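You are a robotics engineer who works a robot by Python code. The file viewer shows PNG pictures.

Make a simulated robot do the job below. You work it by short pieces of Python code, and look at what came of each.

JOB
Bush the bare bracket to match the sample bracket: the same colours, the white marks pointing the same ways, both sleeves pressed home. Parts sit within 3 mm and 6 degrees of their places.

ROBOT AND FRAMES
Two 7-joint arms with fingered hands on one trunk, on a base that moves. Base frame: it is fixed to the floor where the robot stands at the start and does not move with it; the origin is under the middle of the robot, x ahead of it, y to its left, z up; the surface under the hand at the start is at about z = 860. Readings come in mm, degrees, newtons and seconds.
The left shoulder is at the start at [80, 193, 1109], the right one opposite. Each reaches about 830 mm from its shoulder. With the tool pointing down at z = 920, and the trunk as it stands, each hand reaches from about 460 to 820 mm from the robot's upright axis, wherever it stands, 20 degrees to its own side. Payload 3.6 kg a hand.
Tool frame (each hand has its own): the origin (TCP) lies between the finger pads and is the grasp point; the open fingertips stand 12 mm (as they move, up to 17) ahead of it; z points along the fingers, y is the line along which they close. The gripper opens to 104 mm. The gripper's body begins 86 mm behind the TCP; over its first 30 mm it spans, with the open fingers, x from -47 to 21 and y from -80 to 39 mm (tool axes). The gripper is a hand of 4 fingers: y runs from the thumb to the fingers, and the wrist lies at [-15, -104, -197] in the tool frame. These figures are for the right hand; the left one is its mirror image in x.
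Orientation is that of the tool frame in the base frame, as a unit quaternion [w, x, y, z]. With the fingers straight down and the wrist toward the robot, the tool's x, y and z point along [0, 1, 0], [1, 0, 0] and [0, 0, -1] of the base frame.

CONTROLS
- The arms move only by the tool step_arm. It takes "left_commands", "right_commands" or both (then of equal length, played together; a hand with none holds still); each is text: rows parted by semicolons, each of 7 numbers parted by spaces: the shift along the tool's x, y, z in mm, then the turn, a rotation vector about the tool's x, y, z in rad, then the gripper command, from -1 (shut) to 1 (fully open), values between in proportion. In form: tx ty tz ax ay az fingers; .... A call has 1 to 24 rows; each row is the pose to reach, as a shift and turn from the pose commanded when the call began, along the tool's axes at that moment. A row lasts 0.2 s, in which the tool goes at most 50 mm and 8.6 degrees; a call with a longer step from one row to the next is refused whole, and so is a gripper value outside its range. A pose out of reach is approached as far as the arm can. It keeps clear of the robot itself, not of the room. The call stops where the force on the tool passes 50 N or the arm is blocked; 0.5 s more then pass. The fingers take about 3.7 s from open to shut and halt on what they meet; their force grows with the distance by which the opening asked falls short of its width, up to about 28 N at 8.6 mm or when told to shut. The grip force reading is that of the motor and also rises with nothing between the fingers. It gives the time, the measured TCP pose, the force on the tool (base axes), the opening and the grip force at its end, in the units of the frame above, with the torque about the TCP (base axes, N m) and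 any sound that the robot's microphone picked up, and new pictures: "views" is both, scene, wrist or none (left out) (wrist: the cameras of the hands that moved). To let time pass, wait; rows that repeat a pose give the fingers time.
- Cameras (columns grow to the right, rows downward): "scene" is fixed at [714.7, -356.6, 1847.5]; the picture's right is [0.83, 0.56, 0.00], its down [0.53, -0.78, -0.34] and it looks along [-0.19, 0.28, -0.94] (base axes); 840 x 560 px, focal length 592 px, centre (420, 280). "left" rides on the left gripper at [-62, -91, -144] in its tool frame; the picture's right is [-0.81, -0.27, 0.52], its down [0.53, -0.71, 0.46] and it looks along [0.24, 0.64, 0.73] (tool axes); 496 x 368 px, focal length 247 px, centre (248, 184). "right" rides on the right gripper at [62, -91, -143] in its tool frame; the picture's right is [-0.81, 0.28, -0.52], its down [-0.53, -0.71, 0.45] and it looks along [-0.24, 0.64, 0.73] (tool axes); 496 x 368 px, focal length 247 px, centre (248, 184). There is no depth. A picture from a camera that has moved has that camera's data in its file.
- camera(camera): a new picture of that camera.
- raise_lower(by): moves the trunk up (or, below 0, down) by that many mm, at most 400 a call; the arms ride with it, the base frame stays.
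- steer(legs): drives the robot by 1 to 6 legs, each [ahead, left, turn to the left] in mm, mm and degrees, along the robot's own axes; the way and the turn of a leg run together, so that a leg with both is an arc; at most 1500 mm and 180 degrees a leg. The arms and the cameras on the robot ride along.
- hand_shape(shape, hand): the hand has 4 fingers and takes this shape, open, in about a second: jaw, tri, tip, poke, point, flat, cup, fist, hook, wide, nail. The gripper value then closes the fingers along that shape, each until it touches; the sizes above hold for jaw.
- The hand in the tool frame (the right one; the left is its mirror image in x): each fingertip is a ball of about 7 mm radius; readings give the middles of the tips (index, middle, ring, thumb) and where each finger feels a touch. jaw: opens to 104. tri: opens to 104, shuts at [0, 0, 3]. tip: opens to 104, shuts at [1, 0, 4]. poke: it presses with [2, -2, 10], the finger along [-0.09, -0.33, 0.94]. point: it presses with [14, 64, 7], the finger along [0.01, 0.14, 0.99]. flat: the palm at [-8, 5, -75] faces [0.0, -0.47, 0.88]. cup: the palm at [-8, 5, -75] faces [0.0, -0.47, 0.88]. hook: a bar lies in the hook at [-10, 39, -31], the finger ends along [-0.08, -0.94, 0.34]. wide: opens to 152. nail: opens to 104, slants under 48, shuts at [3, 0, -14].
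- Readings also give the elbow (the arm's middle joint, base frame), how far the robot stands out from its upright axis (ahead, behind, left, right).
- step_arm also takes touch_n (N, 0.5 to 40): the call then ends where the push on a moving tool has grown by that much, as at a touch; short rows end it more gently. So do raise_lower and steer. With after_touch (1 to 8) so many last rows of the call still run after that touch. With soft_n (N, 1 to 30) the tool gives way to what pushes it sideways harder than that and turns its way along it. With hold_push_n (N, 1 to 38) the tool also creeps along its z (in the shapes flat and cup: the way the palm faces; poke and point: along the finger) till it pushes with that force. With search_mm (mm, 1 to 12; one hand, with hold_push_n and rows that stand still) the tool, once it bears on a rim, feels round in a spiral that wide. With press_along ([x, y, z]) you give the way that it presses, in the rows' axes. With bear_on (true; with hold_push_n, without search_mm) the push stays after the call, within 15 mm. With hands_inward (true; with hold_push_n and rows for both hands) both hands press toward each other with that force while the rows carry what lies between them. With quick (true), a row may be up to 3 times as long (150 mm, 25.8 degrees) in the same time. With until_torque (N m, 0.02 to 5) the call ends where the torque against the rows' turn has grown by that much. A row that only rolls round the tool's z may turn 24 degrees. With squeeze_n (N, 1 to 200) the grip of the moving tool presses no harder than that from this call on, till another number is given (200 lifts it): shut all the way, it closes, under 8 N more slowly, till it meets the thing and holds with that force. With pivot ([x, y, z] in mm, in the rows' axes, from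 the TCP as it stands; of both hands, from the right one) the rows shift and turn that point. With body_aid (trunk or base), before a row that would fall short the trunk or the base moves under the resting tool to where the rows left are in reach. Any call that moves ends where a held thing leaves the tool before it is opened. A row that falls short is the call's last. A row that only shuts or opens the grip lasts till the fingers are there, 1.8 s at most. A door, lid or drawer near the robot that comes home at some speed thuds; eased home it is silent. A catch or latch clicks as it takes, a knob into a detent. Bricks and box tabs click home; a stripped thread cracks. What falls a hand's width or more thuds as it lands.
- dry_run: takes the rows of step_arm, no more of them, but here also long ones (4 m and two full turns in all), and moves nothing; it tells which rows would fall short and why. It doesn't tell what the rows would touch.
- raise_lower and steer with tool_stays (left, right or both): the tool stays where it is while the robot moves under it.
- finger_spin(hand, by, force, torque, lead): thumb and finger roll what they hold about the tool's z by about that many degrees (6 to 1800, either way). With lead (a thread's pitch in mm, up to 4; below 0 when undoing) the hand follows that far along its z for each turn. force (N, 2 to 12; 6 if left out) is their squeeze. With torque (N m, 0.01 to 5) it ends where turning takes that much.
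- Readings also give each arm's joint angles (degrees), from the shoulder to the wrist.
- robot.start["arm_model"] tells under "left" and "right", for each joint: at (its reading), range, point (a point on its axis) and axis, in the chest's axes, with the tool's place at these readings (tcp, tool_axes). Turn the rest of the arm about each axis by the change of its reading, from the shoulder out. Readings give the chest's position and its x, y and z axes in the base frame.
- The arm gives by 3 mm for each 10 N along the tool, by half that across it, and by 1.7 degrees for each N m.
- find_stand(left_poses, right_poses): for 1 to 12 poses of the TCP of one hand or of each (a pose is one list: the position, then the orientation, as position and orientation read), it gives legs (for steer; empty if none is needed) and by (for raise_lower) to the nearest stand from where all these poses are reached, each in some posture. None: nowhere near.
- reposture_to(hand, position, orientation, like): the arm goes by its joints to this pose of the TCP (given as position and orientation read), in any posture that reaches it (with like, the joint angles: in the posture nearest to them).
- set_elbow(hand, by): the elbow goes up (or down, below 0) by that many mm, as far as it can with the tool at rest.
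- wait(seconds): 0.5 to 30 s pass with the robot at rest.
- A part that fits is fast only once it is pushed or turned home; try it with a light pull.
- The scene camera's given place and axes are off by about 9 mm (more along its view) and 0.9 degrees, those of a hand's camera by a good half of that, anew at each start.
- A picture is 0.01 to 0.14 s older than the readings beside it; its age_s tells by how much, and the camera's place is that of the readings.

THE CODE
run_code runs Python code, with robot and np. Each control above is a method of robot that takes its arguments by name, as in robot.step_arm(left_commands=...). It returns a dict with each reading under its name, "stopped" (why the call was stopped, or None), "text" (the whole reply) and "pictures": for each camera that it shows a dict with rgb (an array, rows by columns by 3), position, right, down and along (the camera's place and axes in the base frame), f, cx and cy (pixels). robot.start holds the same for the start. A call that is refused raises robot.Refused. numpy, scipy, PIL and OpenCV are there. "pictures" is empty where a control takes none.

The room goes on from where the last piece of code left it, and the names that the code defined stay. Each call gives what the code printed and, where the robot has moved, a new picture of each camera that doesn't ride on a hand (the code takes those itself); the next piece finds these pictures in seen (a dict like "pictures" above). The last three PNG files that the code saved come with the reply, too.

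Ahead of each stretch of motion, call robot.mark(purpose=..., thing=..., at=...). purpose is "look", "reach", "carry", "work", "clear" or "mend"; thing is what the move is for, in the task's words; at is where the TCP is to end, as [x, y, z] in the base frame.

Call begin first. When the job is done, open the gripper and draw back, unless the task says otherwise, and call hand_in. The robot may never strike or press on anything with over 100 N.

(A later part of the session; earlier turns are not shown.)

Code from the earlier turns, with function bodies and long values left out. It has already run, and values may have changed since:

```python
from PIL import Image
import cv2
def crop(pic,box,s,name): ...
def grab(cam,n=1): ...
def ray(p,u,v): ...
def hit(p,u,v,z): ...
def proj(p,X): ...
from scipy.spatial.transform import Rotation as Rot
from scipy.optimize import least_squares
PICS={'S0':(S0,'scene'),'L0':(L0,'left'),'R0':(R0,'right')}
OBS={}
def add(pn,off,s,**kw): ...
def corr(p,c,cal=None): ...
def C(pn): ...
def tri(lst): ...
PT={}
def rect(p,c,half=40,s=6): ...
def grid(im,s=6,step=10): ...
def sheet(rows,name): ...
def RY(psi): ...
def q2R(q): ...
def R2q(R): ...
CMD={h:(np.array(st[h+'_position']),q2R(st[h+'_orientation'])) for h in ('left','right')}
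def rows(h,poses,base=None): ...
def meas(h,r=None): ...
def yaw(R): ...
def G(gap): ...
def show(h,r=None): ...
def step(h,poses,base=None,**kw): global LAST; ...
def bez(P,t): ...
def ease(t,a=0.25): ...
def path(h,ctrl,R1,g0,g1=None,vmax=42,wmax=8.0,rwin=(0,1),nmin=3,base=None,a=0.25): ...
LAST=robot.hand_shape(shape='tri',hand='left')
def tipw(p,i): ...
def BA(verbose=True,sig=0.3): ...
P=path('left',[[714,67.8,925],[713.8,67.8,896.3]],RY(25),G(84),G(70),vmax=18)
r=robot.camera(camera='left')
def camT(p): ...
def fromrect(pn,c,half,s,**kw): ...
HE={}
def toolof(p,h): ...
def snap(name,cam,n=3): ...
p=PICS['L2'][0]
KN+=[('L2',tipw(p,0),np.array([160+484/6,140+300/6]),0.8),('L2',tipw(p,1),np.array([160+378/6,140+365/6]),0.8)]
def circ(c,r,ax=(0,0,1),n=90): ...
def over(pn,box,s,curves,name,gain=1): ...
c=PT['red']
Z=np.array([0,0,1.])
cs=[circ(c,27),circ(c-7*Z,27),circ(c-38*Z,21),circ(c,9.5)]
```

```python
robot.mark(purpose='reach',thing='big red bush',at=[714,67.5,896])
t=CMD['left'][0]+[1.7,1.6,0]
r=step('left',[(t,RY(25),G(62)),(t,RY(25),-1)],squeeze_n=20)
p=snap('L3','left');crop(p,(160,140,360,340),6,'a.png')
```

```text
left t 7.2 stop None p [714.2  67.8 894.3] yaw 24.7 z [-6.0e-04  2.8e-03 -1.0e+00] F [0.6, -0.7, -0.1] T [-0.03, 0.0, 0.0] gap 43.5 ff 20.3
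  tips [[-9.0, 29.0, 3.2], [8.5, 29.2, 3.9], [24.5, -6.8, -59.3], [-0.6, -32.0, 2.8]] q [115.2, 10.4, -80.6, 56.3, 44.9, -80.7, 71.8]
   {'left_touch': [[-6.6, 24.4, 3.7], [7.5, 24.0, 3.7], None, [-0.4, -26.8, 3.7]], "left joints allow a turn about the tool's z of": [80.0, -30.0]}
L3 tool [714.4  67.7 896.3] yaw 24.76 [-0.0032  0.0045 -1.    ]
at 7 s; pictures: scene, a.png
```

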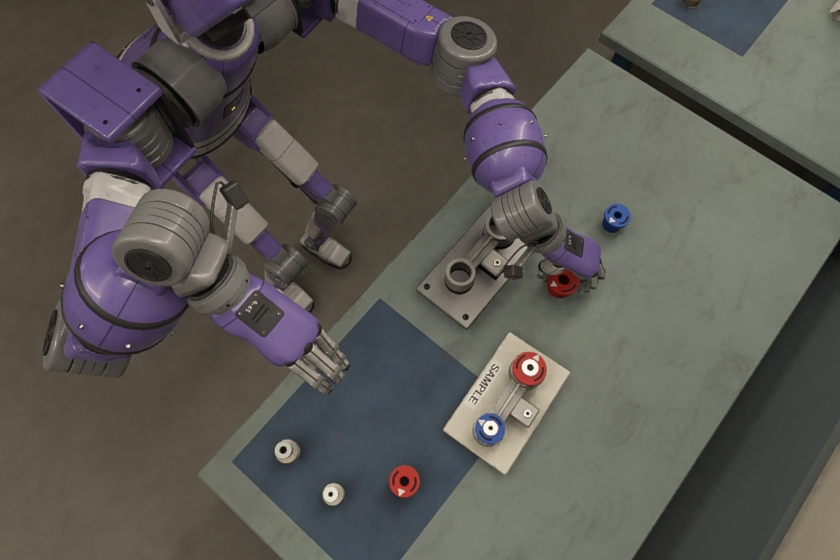

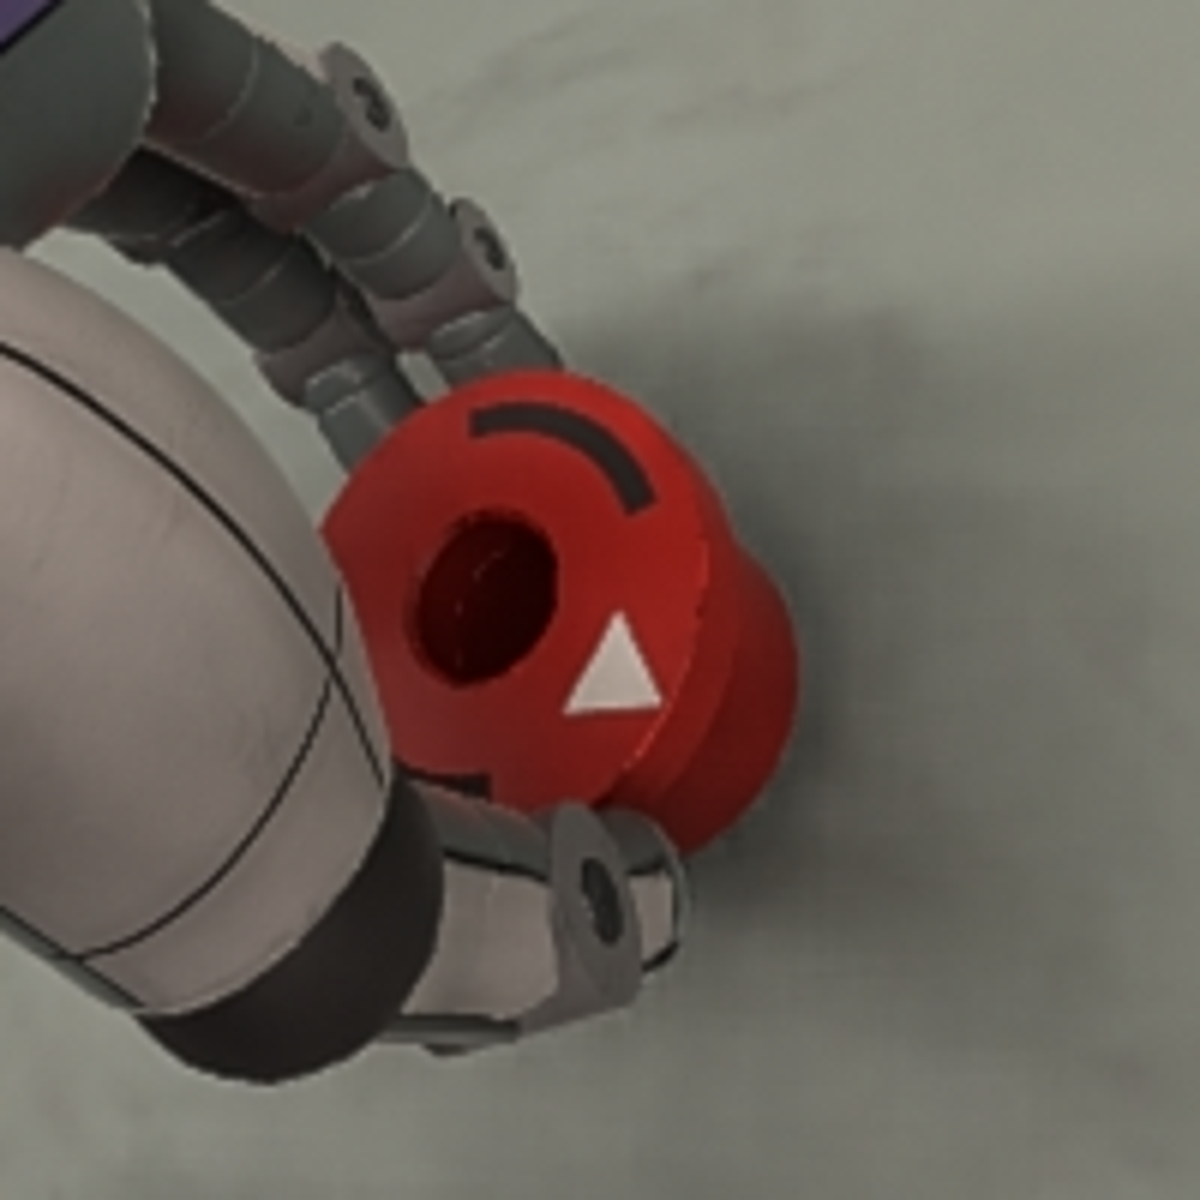

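```python
robot.mark(purpose='carry',thing='big red bush',at=[575.3,87.3,926])
t=CMD['left'][0]
P=path('left',[[t[0],t[1],1000],[t[0],t[1],985],[590,85,990],[575.5,87.5,968]],RY(-130.6),-1,wmax=8.4,rwin=(0.04,1),a=0.14);print(len(P))
print(np.array([p[0] for p in P]).round(0).tolist())
d=robot.dry_run(left_commands=rows('left',P));print(d['text'])
if 'every row' in d['text'] and len(P)<=24:
    r=step('left',P)
    p=snap('L4','left');crop(p,(0,0,496,368),3,'a.png')
    p=snap('S4','scene');crop(p,(440,160,580,300),7,'b.png')
```

```text
23
[[715.0, 69.0, 900.0], [715.0, 69.0, 909.0], [715.0, 69.0, 922.0], [715.0, 70.0, 937.0], [713.0, 70.0, 949.0], [711.0, 70.0, 959.0], [707.0, 70.0, 967.0], [703.0, 71.0, 973.0], [696.0, 72.0, 977.0], [689.0, 73.0, 980.0], [680.0, 74.0, 983.0], [670.0, 75.0, 984.0], [659.0, 76.0, 985.0], [648.0, 78.0, 984.0], [636.0, 79.0, 984.0], [624.0, 81.0, 983.0], [612.0, 83.0, 981.0], [601.0, 84.0, 979.0], [591.0, 85.0, 977.0], [583.0, 86.0, 973.0], [578.0, 87.0, 971.0], [576.0, 87.0, 969.0], [576.0, 88.0, 968.0]]
every row is in reach
left fingertips at the last pose, as now bent (base frame): [[550.0, 71.0, 963.0], [563.0, 59.0, 963.0], [599.0, 76.0, 1027.0], [596.0, 111.0, 964.0]]
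left t 12.2 stop None p [575.4  87.1 967.2] yaw -130.6 z [-0.0031  0.0033 -1.    ] F [0.1, -0.8, -1.3] T [-0.04, 0.0, 0.0] gap 42.1 ff 19.6
  tips [[-7.9, 28.4, 3.8], [8.5, 29.2, 3.9], [24.6, -3.7, -66.6], [0.8, -32.3, 2.6]] q [117.3, 14.9, -62.1, 43.3, 105.2, -111.5, -94.0]
   {'left_touch': [[-6.7, 23.9, 4.2], [6.9, 25.2, 3.8], None, [1.6, -27.9, 2.7]], "left joints allow a turn about the tool's z of": [10.0, -260.0]}
L4 tool [578.3  87.1 968.2] yaw -130.60 [ 0.003   0.0026 -1.    ]
at 12 s; pictures: scene, a.png, b.png
```

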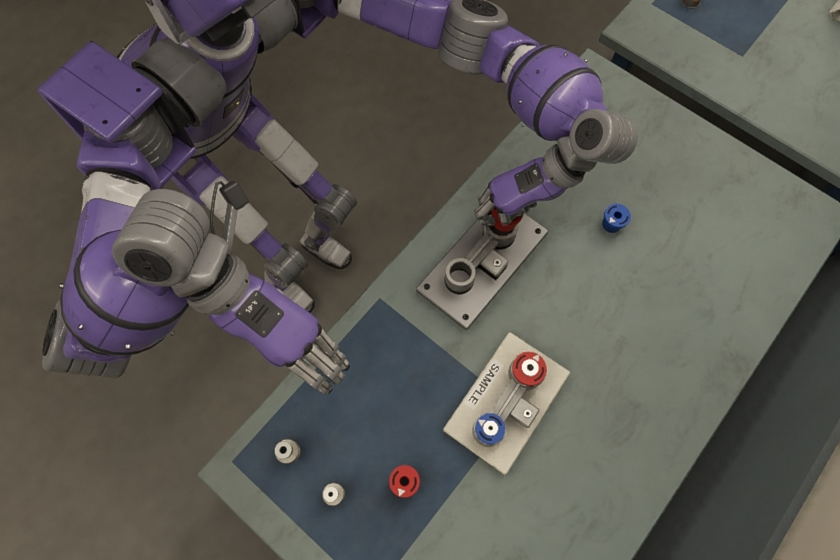

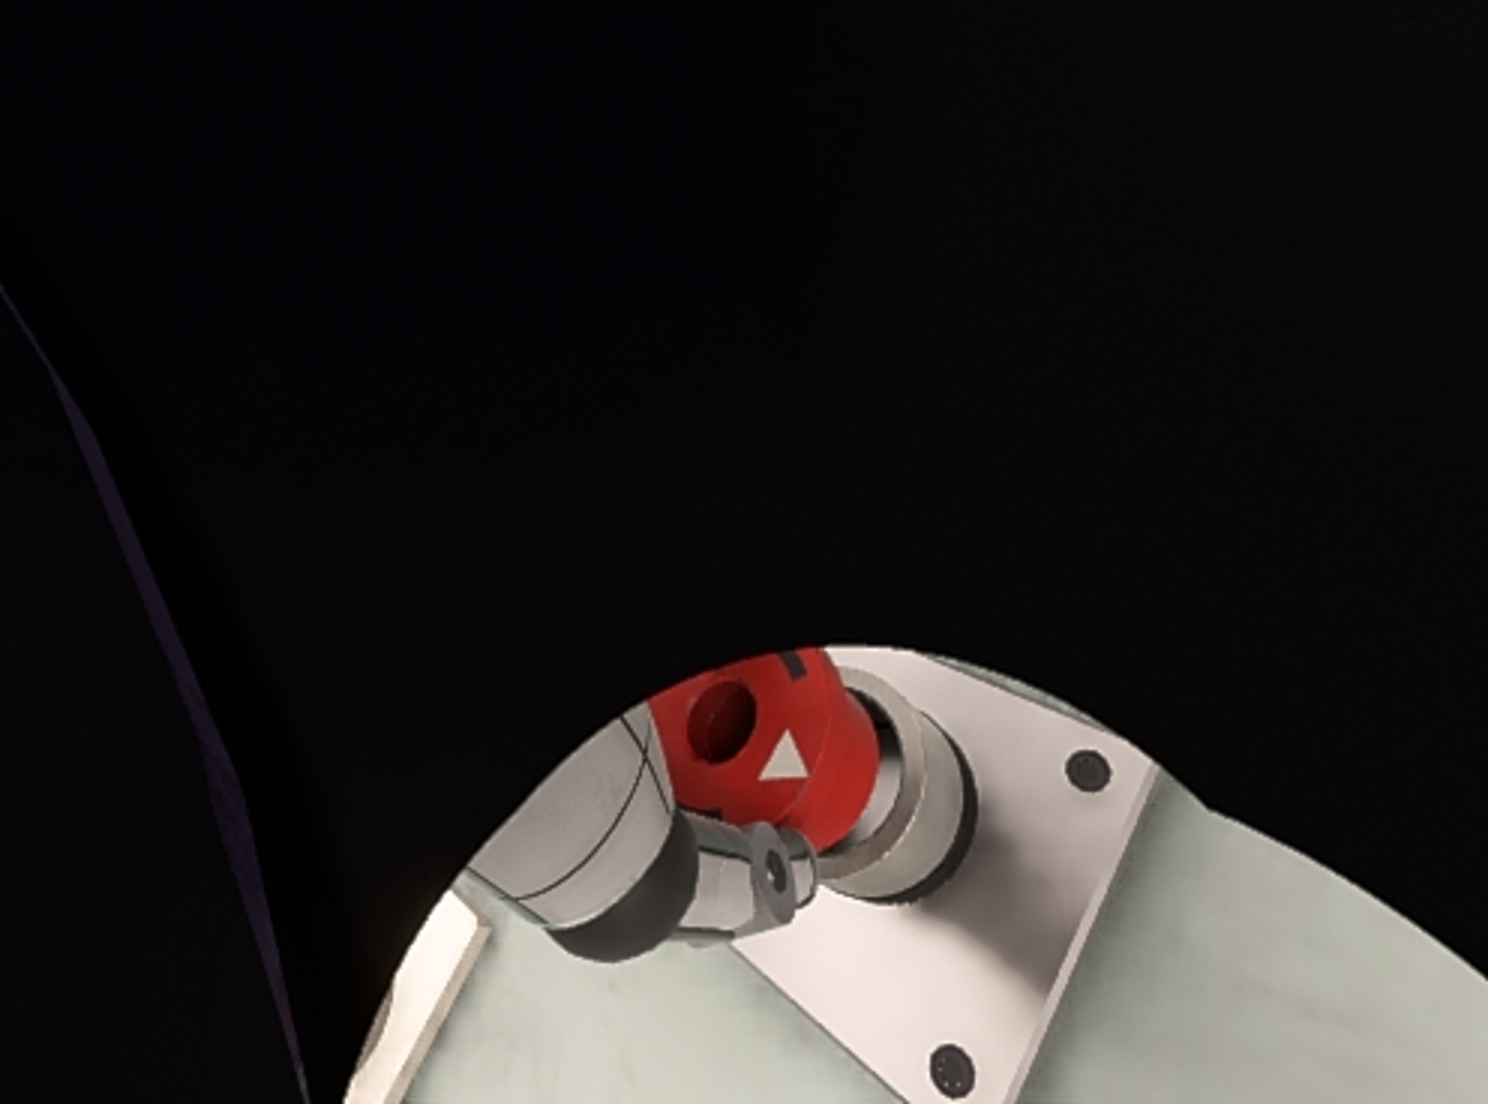

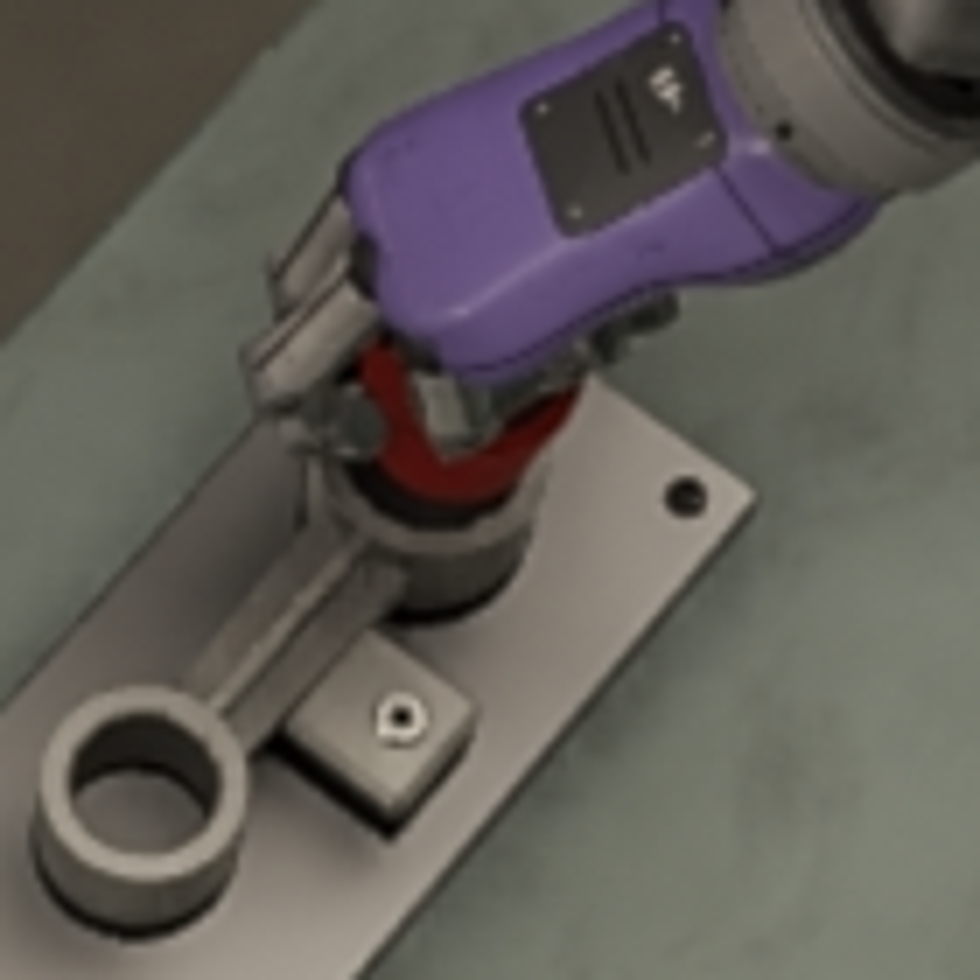

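```python
add('L4',(0,0),3,sNL=(1088,771),sFL=(952,1071),cNL=(479,923))
print([proj(C('L4'),PT[k])-OBS[('L4',k)] for k in ('sNL','sFL','cNL')])
BA()
p=snap('R4','right');
c=PT['big']
cs=[circ(c,29),circ(c,22.5),circ(c-32*Z,29)]
over('L4',(210,200,340,320),9,cs,'a.png');over('L0',(310,170,380,240),14,cs,'b.png');crop(p,(0,0,496,368),2,'c.png')
```

```text
[array([ 4.35894735, -0.22297985]), array([4.51559872, 2.50628561]), array([ 3.5689014 , -0.48665797])]
scene [-1.6  -2.02 -0.09 -0.03 -0.24 -0.73] [3.72 3.84 2.55 0.21 0.21 0.14]
left [ 1.21 -4.06 11.43  0.15  0.15 -0.32] [0.46 0.45 0.61 0.1  0.08 0.1 ]
right [ 4.22 -6.07 -7.09  0.42  0.06 -0.03] [1.97 2.17 1.47 0.21 0.21 0.18]
big [575.5  85.4 915. ] [0.5 0.5 1.2]
blue [731.5 228.  897.7] [0.7 0.8 1.5]
bolt [606.6  24.  908.8] [0.5 0.4 1.1]
cFL [806.8 -56.3 869.9] [0.8 0.4 1.1]
cFR [ 805.5 -256.   868.7] [1.2 0.8 1.9]
cNL [688.9 -55.8 869.6] [0.4 0.4 0.9]
cNR [ 687.  -254.9  869.1] [1.  0.8 1.8]
mat [ 469.1 -132.5  858.7] [0.7 0.9 2.3]
rA [711.7  50.2 896.3] [0.7 1.  2.1]
rB [700.5  54.3 900.1] [0.5 0.9 1.8]
rT [700.7  42.4 900.4] [0.5 0.8 1.8]
ra1 [735.9  70.3 900.2] [0.8 1.  1.6]
ra2 [722.2  45.2 899.3] [0.7 0.9 1.9]
red [714.2  66.4 898.2] [0.4 0.5 1.1]
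red2 [ 683.  -354.6  899.1] [1.2 1.  2. ]
sFL [630.4 132.  874.5] [0.2 0.2 0.8]
sFR [612.7 -78.1 874.8] [0.6 0.5 1.1]
sNL [544.  138.5 873.6] [0.3 0.3 1. ]
sNR [526.7 -71.3 875.3] [0.5 0.5 1.1]
sblue [ 746.9 -215.3  916.8] [1.  0.7 1.1]
sbolt [ 783.1 -159.4  895.5] [0.9 0.6 1.2]
small [566.1 -29.8 916.7] [0.5 0.5 1.1]
sred [ 747.1 -100.5  917.4] [0.8 0.5 1.1]
rms 0.21181885554186497 [(('L1', 'sFL'), array([0.3, 0.8])), (('L4', 'cNL'), array([ 0.3, -1.1]))]
known [array([-0.5, -0.4]), array([0.4, 0.8]), array([-0.7,  0.5]), array([-0.8,  0.6])]
R4 tool [ 495.9 -295.9 1150. ] yaw 0.00 [ 0.0016  0.0013 -1.    ]
at 12 s; pictures: a.png, b.png, c.png
```

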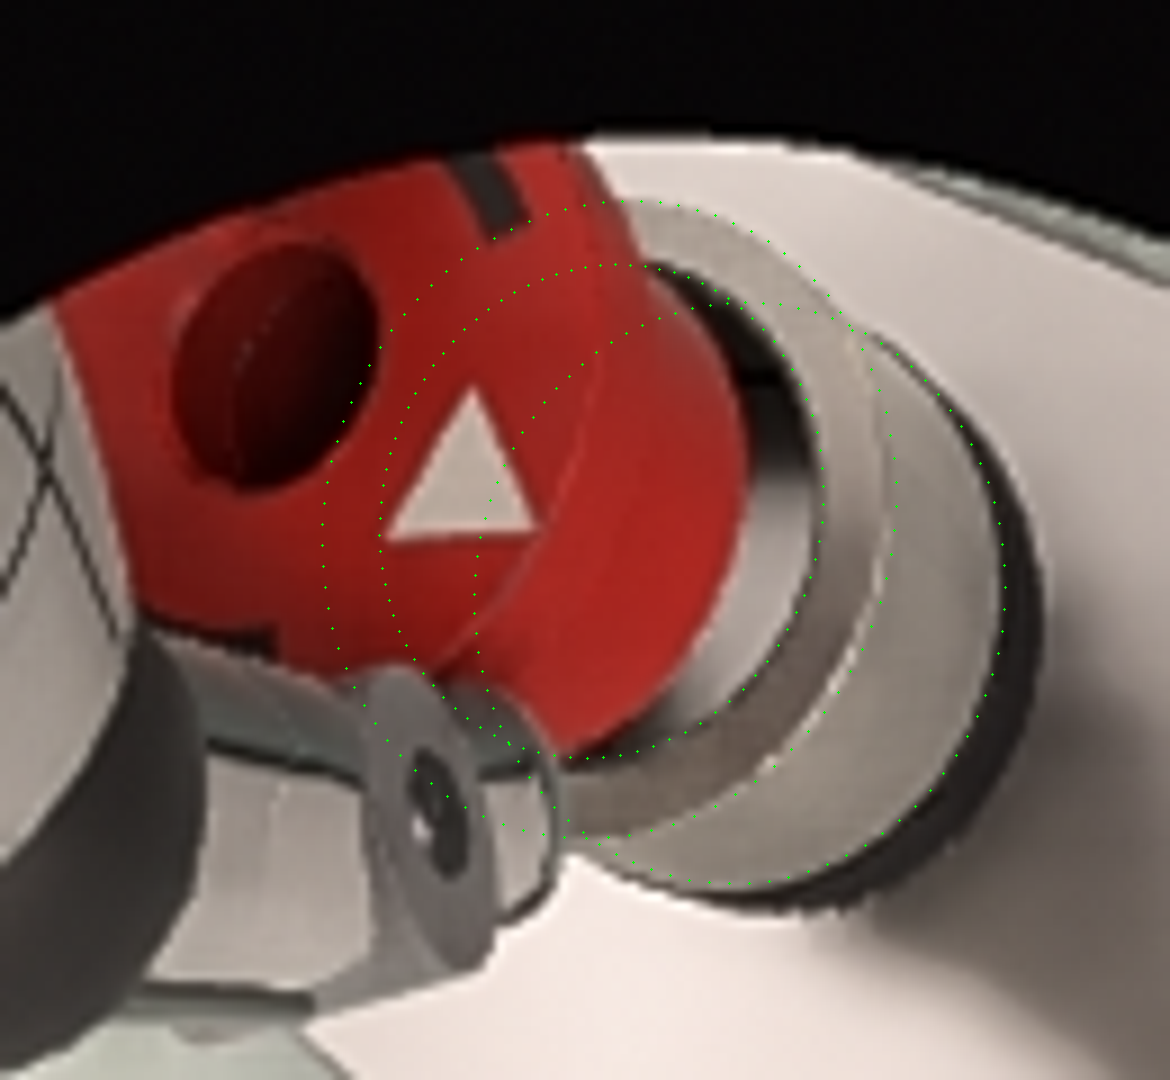

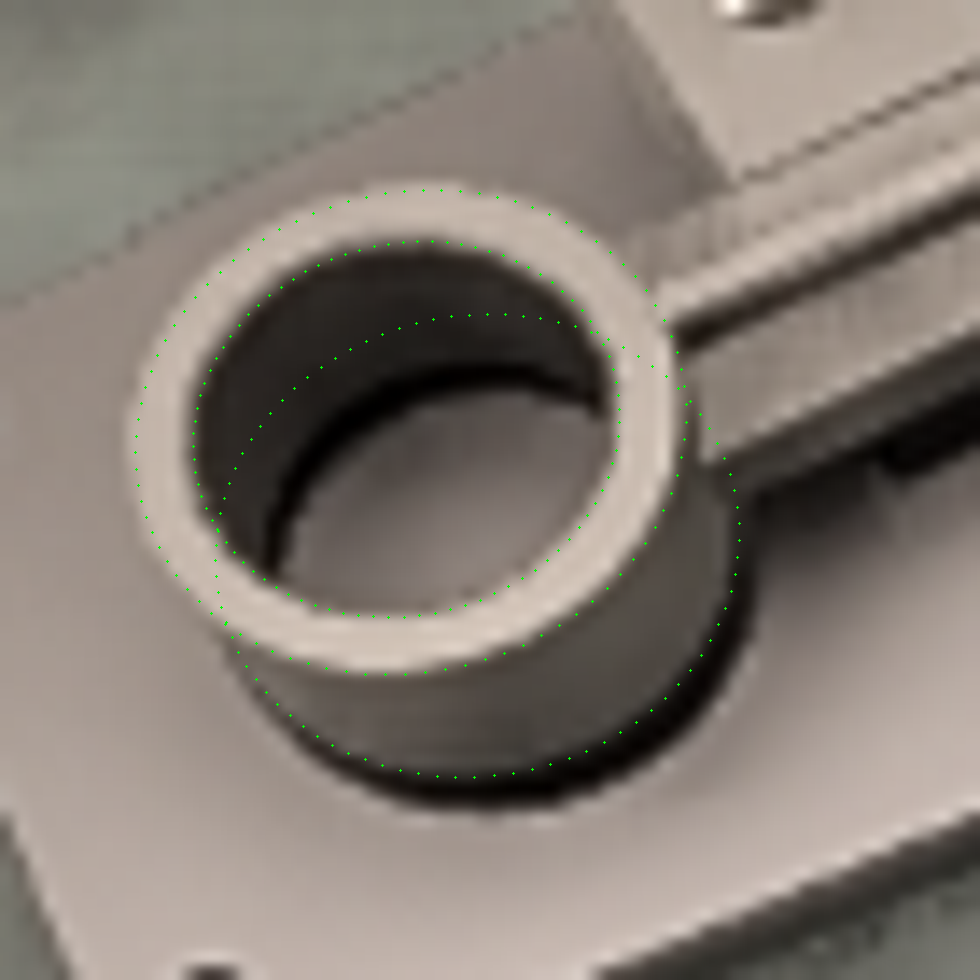

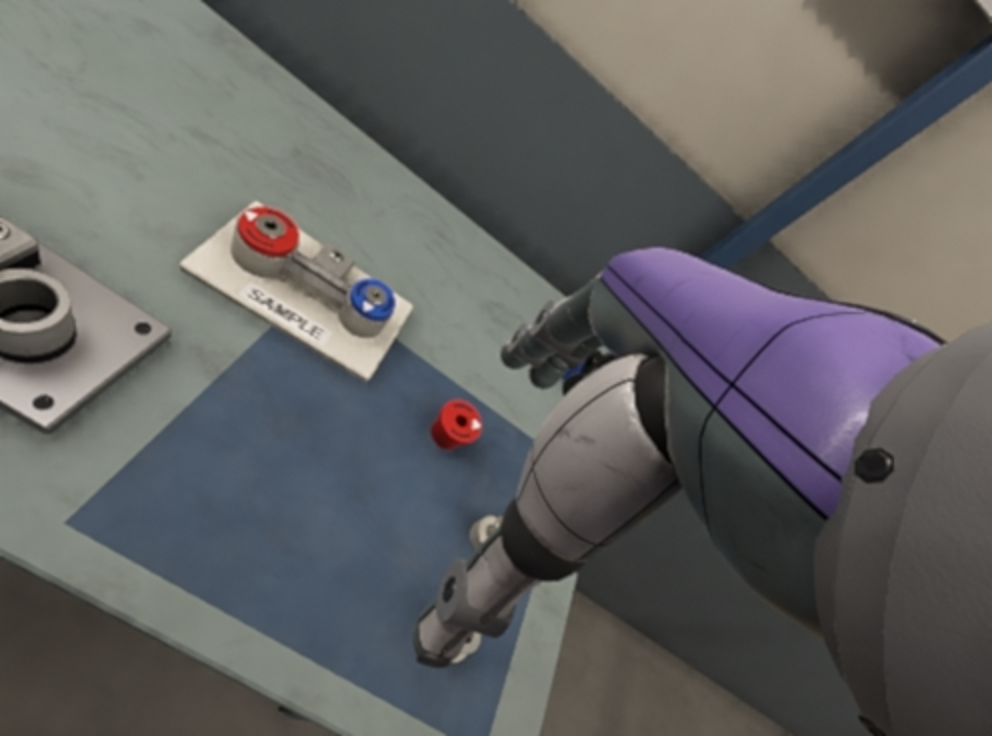

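```python
def px(off,s,x,y): return off[0]+x/s,off[1]+y/s
for zt in (969,970):
    c=hit(C('L4'),*px((210,200),9,276,365),zt)
    T=[hit(C('L4'),*px((210,200),9,*q),zt) for q in ((541,531),(472,382),(383,544))]
    print(c,T,np.degrees(np.arctan2(*(T[0]-c)[1::-1])),np.degrees(np.arctan2(*(T[0]-(T[1]+T[2])/2)[1::-1])))
cs=[circ(c,27),circ(c-8*Z,27),circ(c-39*Z,21.5),circ(c,9.5),circ(PT['big'],22.5)]
over('L4',(210,200,340,320),9,cs,'a.png')
over('S4',(470,190,540,260),14,cs,'b.png',1.6)
def ang(v): return np.degrees(np.arctan2(v[1],v[0]))
print(ang(PT['big']-PT['small']),ang(PT['sFL']-PT['sFR']),ang(PT['sNL']-PT['sNR']),ang(PT['sred']-PT['sblue']),ang(PT['cNL']-PT['cNR']))
```

```text
[578.57122201  86.81498188 969.        ] [array([580.80258972, 112.67964181, 969.        ]), array([573.79054982, 102.92138142, 969.        ]), array([586.30669608, 101.88533629, 969.        ])] 85.06924950655717 85.80375038689918
[578.60172409  87.57369984 970.        ] [array([580.81652648, 113.24634456, 970.        ]), array([573.85654286, 103.56052798, 970.        ]), array([586.2797712 , 102.53217428, 970.        ])] 85.06924950655724 85.80375038689888
85.36504722208498 85.19283390612138 85.300986993909 89.8722169686212 89.46108544236216
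at 12 s; pictures: a.png, b.png
```

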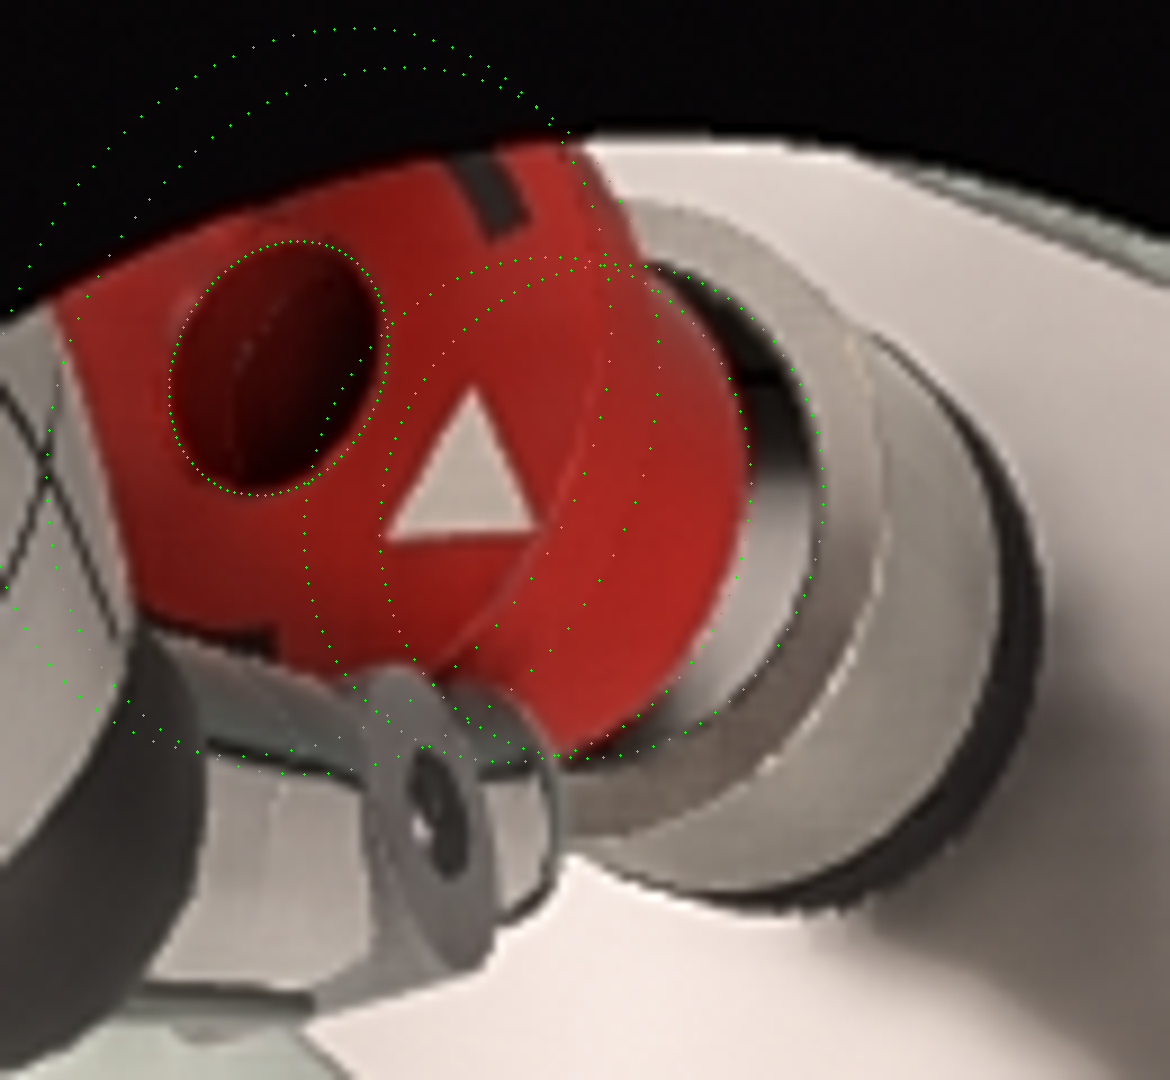

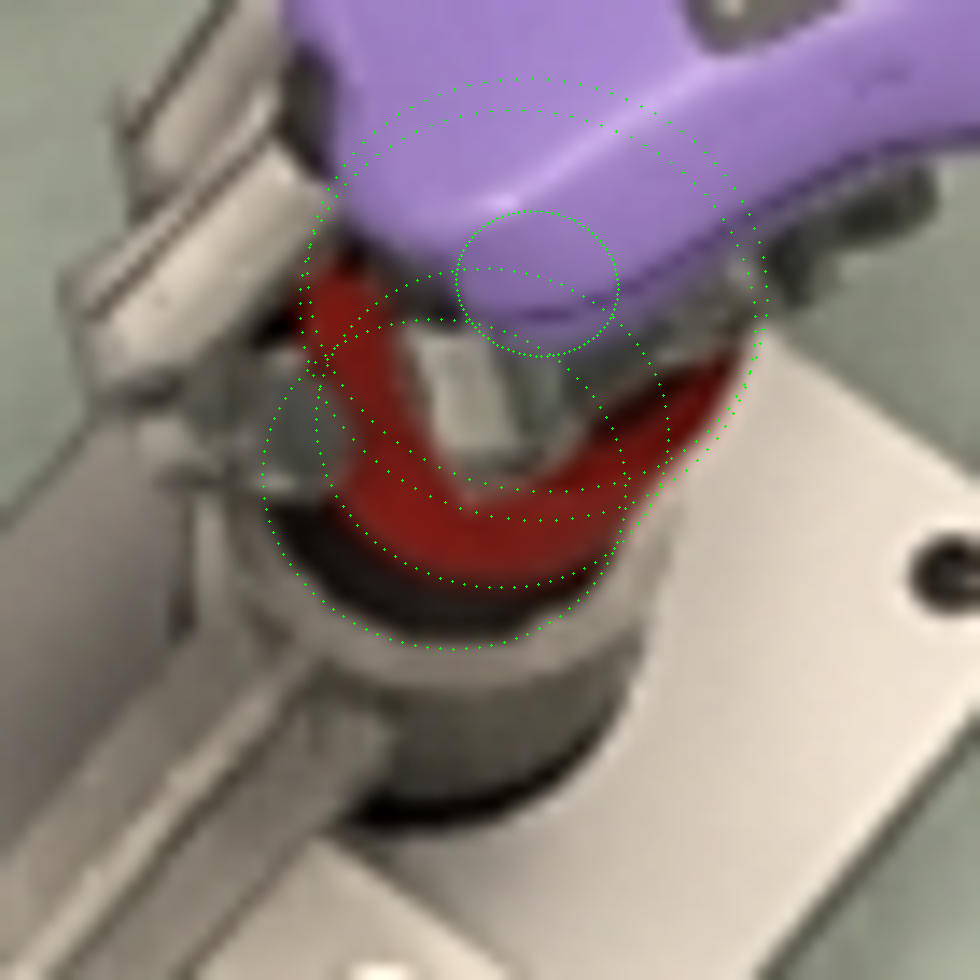

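```python
t=CMD['left'][0]+[-2.8,-1.8,0];R_=CMD['left'][1]
robot.mark(purpose='carry',thing='big red bush',at=[float(t[0]),float(t[1]),922])
P=[(np.array([t[0],t[1],z]),R_,-1) for z in (963,958,953,948,943,938,933,928,924,920)]
r=step('left',P,touch_n=8);print(r['text'][:400])
p=snap('L5','left');crop(p,(180,190,380,340),6,'a.png')
p=snap('S5','scene');crop(p,(440,160,580,300),7,'b.png')
```

```text
left t 14.9 stop stopped in row 10 (left hand): the force on the tool changed by as much as was asked; the commanded pose now lies on the row's line, as far along as the tool got p [572.3  84.4 927.8] yaw -130.5 z [-0.0033 -0.0031 -1.    ] F [0.3, 0.2, 2.4] T [-0.05, 0.0, 0.0] gap 42.1 ff 20.0
  tips [[-7.9, 28.4, 3.8], [9.1, 28.1, 4.4], [24.6, -3.7, -66.6], [0.4, -32.3, 2.4]] q [112.4, 16.0, -61.8, 46.7, 103.3, -108.2, -94.5]
   {'left_touch': [[-7.1, 23.9, 4.1], [7.7, 23.6, 5.4], None, [0.1, -28.4, 2.8]], "left joints allow a turn about the tool's z of": [20.0, -270.0], 'stopped in row 10 (left hand)': "the force on the tool changed by as much as was asked; the commanded pose now lies on the row's line, as far along as the tool got"}
time: 14.9
left_position: [572.3, 84.4, 927.8]
left_orientation: [0.002, 0.938, -0.346, -0.001]
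left_contact_force: [0.3, 0.2, 2.4]
left_wrist_torque: [-0.05, 0.0, 0.0]
left_finger_gap: 42.1
left_finger_force: 20.0
left_shape: tri
left_fingertips: [[-7.9, 28.4, 3.8], [9.1, 28.1, 4.4], [24.6, -3.7, -66.6], [0.4, -32.3, 2.4]]
left_touch: [[-7.1, 23.9, 4.1], [7.7, 23.6, 5.4], -, [0.1, -28.4, 2.8]]
le
L5 tool [572.7  84.7 927.7] yaw -130.61 [-0.0022 -0.0019 -1.    ]
at 15 s; pictures: scene, a.png, b.png
```

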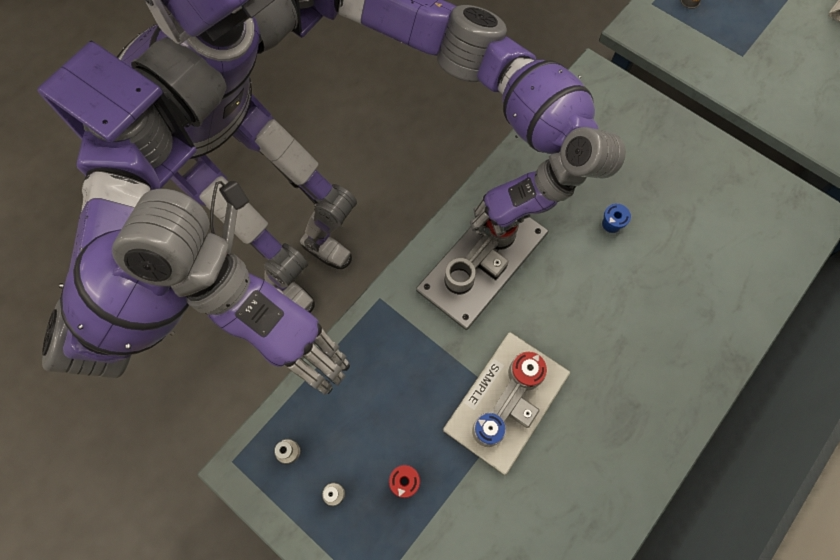

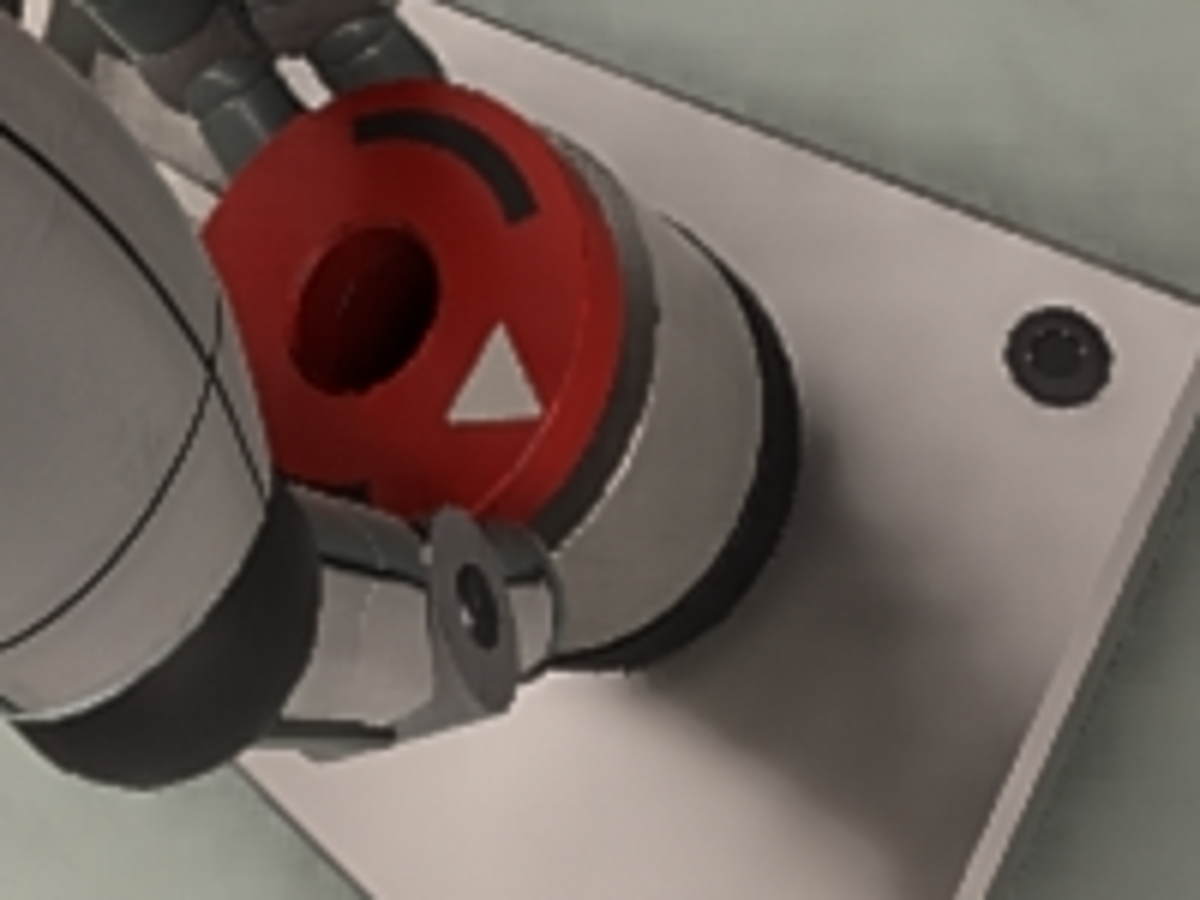

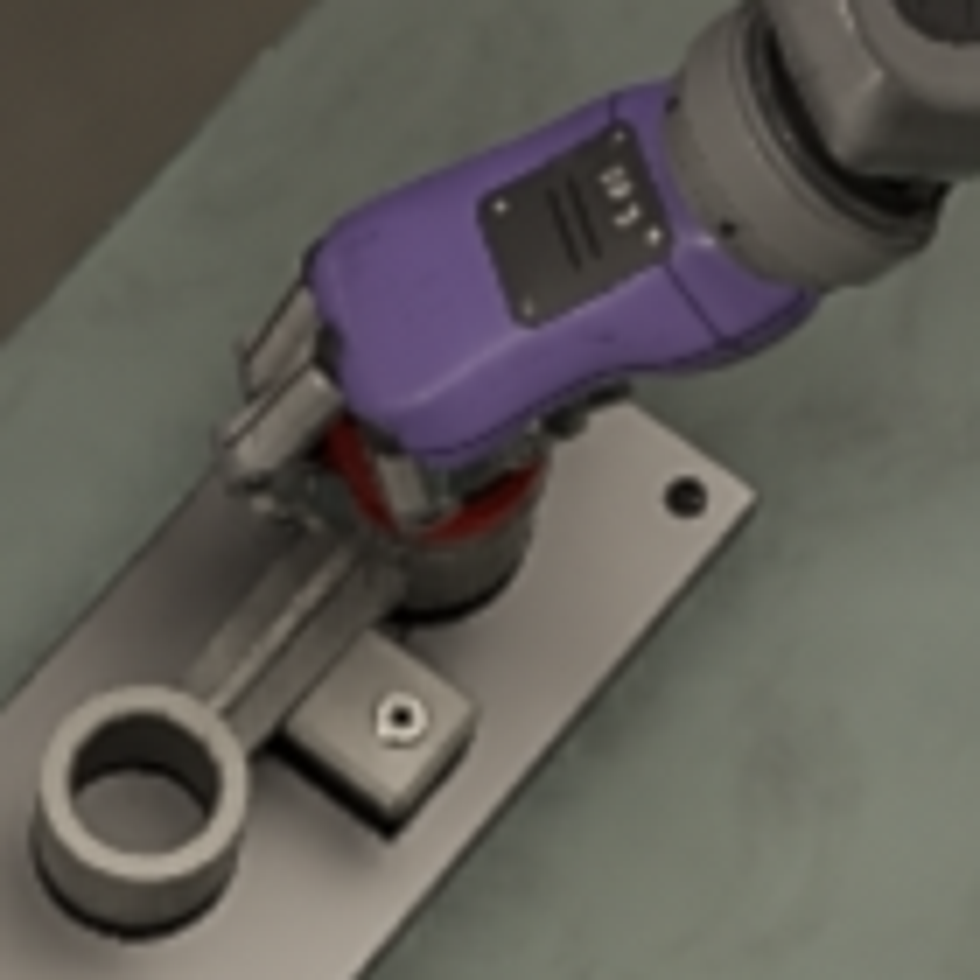

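```python
def shiftfit(pn,obs):
    # shift the picture's camera (translation only, small prior) so known points match
    p,c=PICS[pn];p.setdefault('pos0',np.array(p['position']))
    def res(x):
        p['position']=p['pos0']+x
        return np.concatenate([(proj(C(pn),PT[k])-np.array(uv))/0.3 for k,uv in obs.items()]+[x/1.0])
    s=least_squares(res,np.zeros(3));res(s.x);print(pn,'shift',s.x.round(2),s.fun.round(1))
shiftfit('L5',{'sNL':px((180,190),6,1058,355)})
b=PT['big']
for zt in (923,926,929): print(hit(C('L5'),*px((180,190),6,366,309),zt))
c=np.array([b[0],b[1],929])
cs=[circ(c,27),circ(c-8*Z,27),circ(c,9.5),circ(b,28.7),circ(b-32*Z,28.7)]
over('L5',(200,195,330,315),9,cs,'a.png',1.3)
```

```text
L5 shift [ 2.48 -0.71 -0.3 ] [-0.3  0.5  2.5 -0.7 -0.3]
[575.76503955  80.26711665 923.        ]
[575.86301638  82.55170468 926.        ]
[575.96099322  84.83629271 929.        ]
at 15 s; pictures: a.png
```

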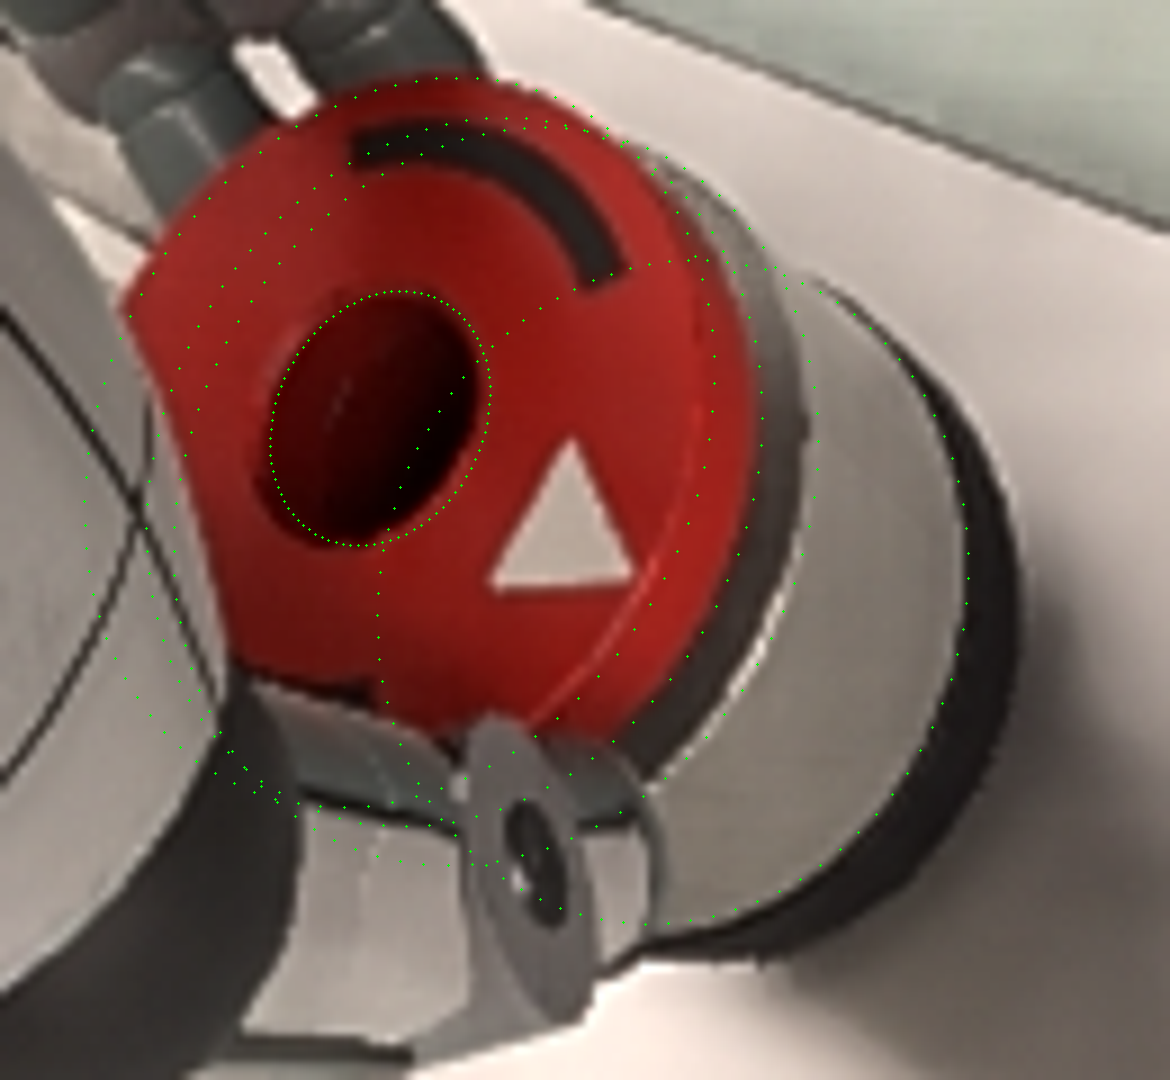

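```python
CMD['left']=(np.array([t[0],t[1],927.5]),R_)
robot.mark(purpose='work',thing='big red bush',at=[float(t[0]),float(t[1]),922])
r=step('left',[(CMD['left'][0],R_,-1)]*5,hold_push_n=18);print(r['text'][-500:])
p=snap('L6','left');shiftfit('L5',{'sNL':px((180,190),6,1058,355)});crop(p,(180,190,380,340),6,'a.png')
```

```text
left t 16.0 stop None p [572.4  84.5 927. ] yaw -130.5 z [ 0.0024 -0.0051 -1.    ] F [2.0, 1.8, 17.9] T [-0.09, -0.05, 0.02] gap 42.4 ff 20.0
  tips [[-8.9, 26.8, 3.6], [9.1, 26.7, 2.5], [24.6, -3.7, -66.6], [0.4, -32.3, 2.4]] q [112.1, 16.1, -61.5, 46.9, 103.1, -108.0, -94.7]
   {'left_mean force': [1.32, 1.6, 13.27], 'left_touch': [[-7.2, 23.5, 4.1], [8.4, 24.8, 7.2], None, [0.3, -28.7, 3.9]], 'right_mean force': [0.11, -0.08, 0.29], "left joints allow a turn about the tool's z of": [20.0, -270.0]}
tips: [[5.9, 57.3, 2.6], [-10.8, 59.0, 4.3], [-27.7, 59.7, 0.2], [0.5, -59.0, 1.6]]
right_joint angles: [117.0, 56.7, -34.7, 106.4, -106.9, 112.7, -144.5]
right_elbow: [264.6, -445.0, 1123.1]
left joints allow a turn about the tool's z of: [20.0, -270.0]
trunk travel left (down, up): [-346.0, 190.0]
robot x, y, heading: [0.5, 0.1, -0.0]
stands out: [710.0, 275.0, 331.0, 522.0]
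chest position: [61.7, -0.5, 1125.1]
chest axes: [[0.8502, 0.0, -0.5265], [0.0, 1.0, -0.0001], [0.5265, 0.0001, 0.8502]]
L6 tool [573.4  84.4 926.5] yaw -130.63 [ 0.0039 -0.0073 -1.    ]
L5 shift [ 2.48 -0.71 -0.3 ] [-0.3  0.5  2.5 -0.7 -0.3]
at 16 s; pictures: scene, a.png
```

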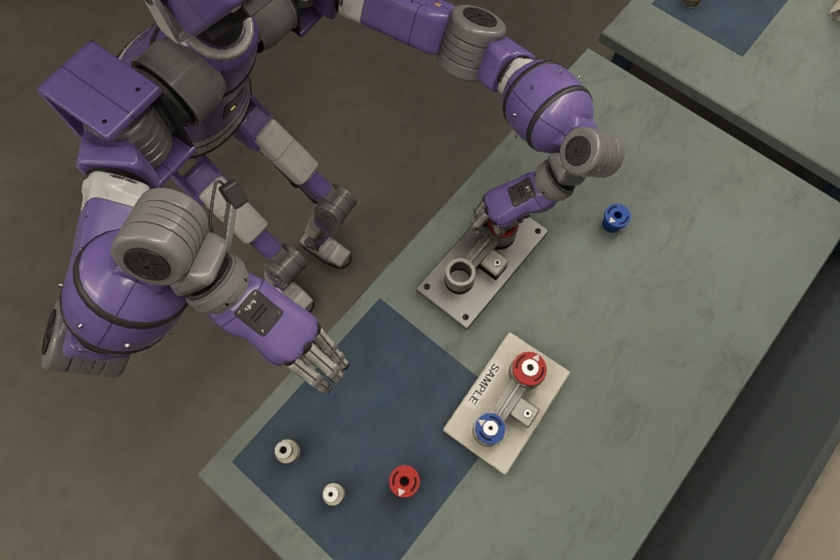

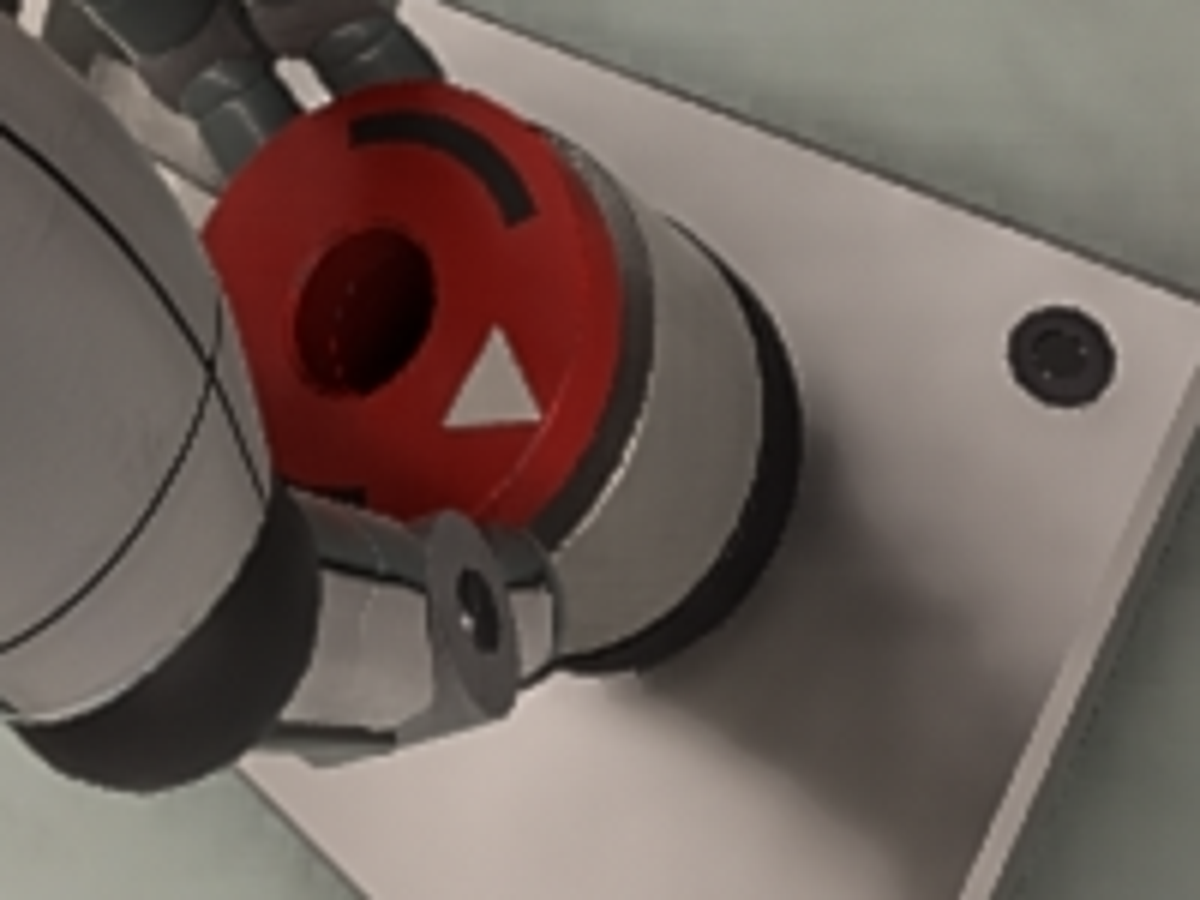

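```python
robot.mark(purpose='clear',thing='big red bush',at=[572.5,85,929])
t=CMD['left'][0]
r=step('left',[(t+[0,0,1.5],R_,G(56)),(t+[0,0,2.5],R_,G(64)),(t+[0,0,2.5],R_,G(66))])
p=snap('L7','left');crop(p,(180,190,380,340),6,'a.png')
```

```text
left t 17.5 stop None p [570.1  82.7 919.2] yaw -130.5 z [-0.0031  0.0033 -1.    ] F [-0.4, -0.2, -0.3] T [0.01, 0.03, 0.0] gap 65.2 ff 0.0
  tips [[-8.7, 39.8, 3.7], [8.2, 39.7, 3.6], [24.9, -6.7, -55.4], [0.1, -41.4, 2.9]] q [111.6, 16.1, -61.7, 47.1, 102.8, -107.7, -94.6]
   {"left joints allow a turn about the tool's z of": [20.0, -270.0]}
L7 tool [572.6  83.7 920.8] yaw -130.44 [-1.2e-03 -5.0e-04 -1.0e+00]
at 18 s; pictures: scene, a.png
```

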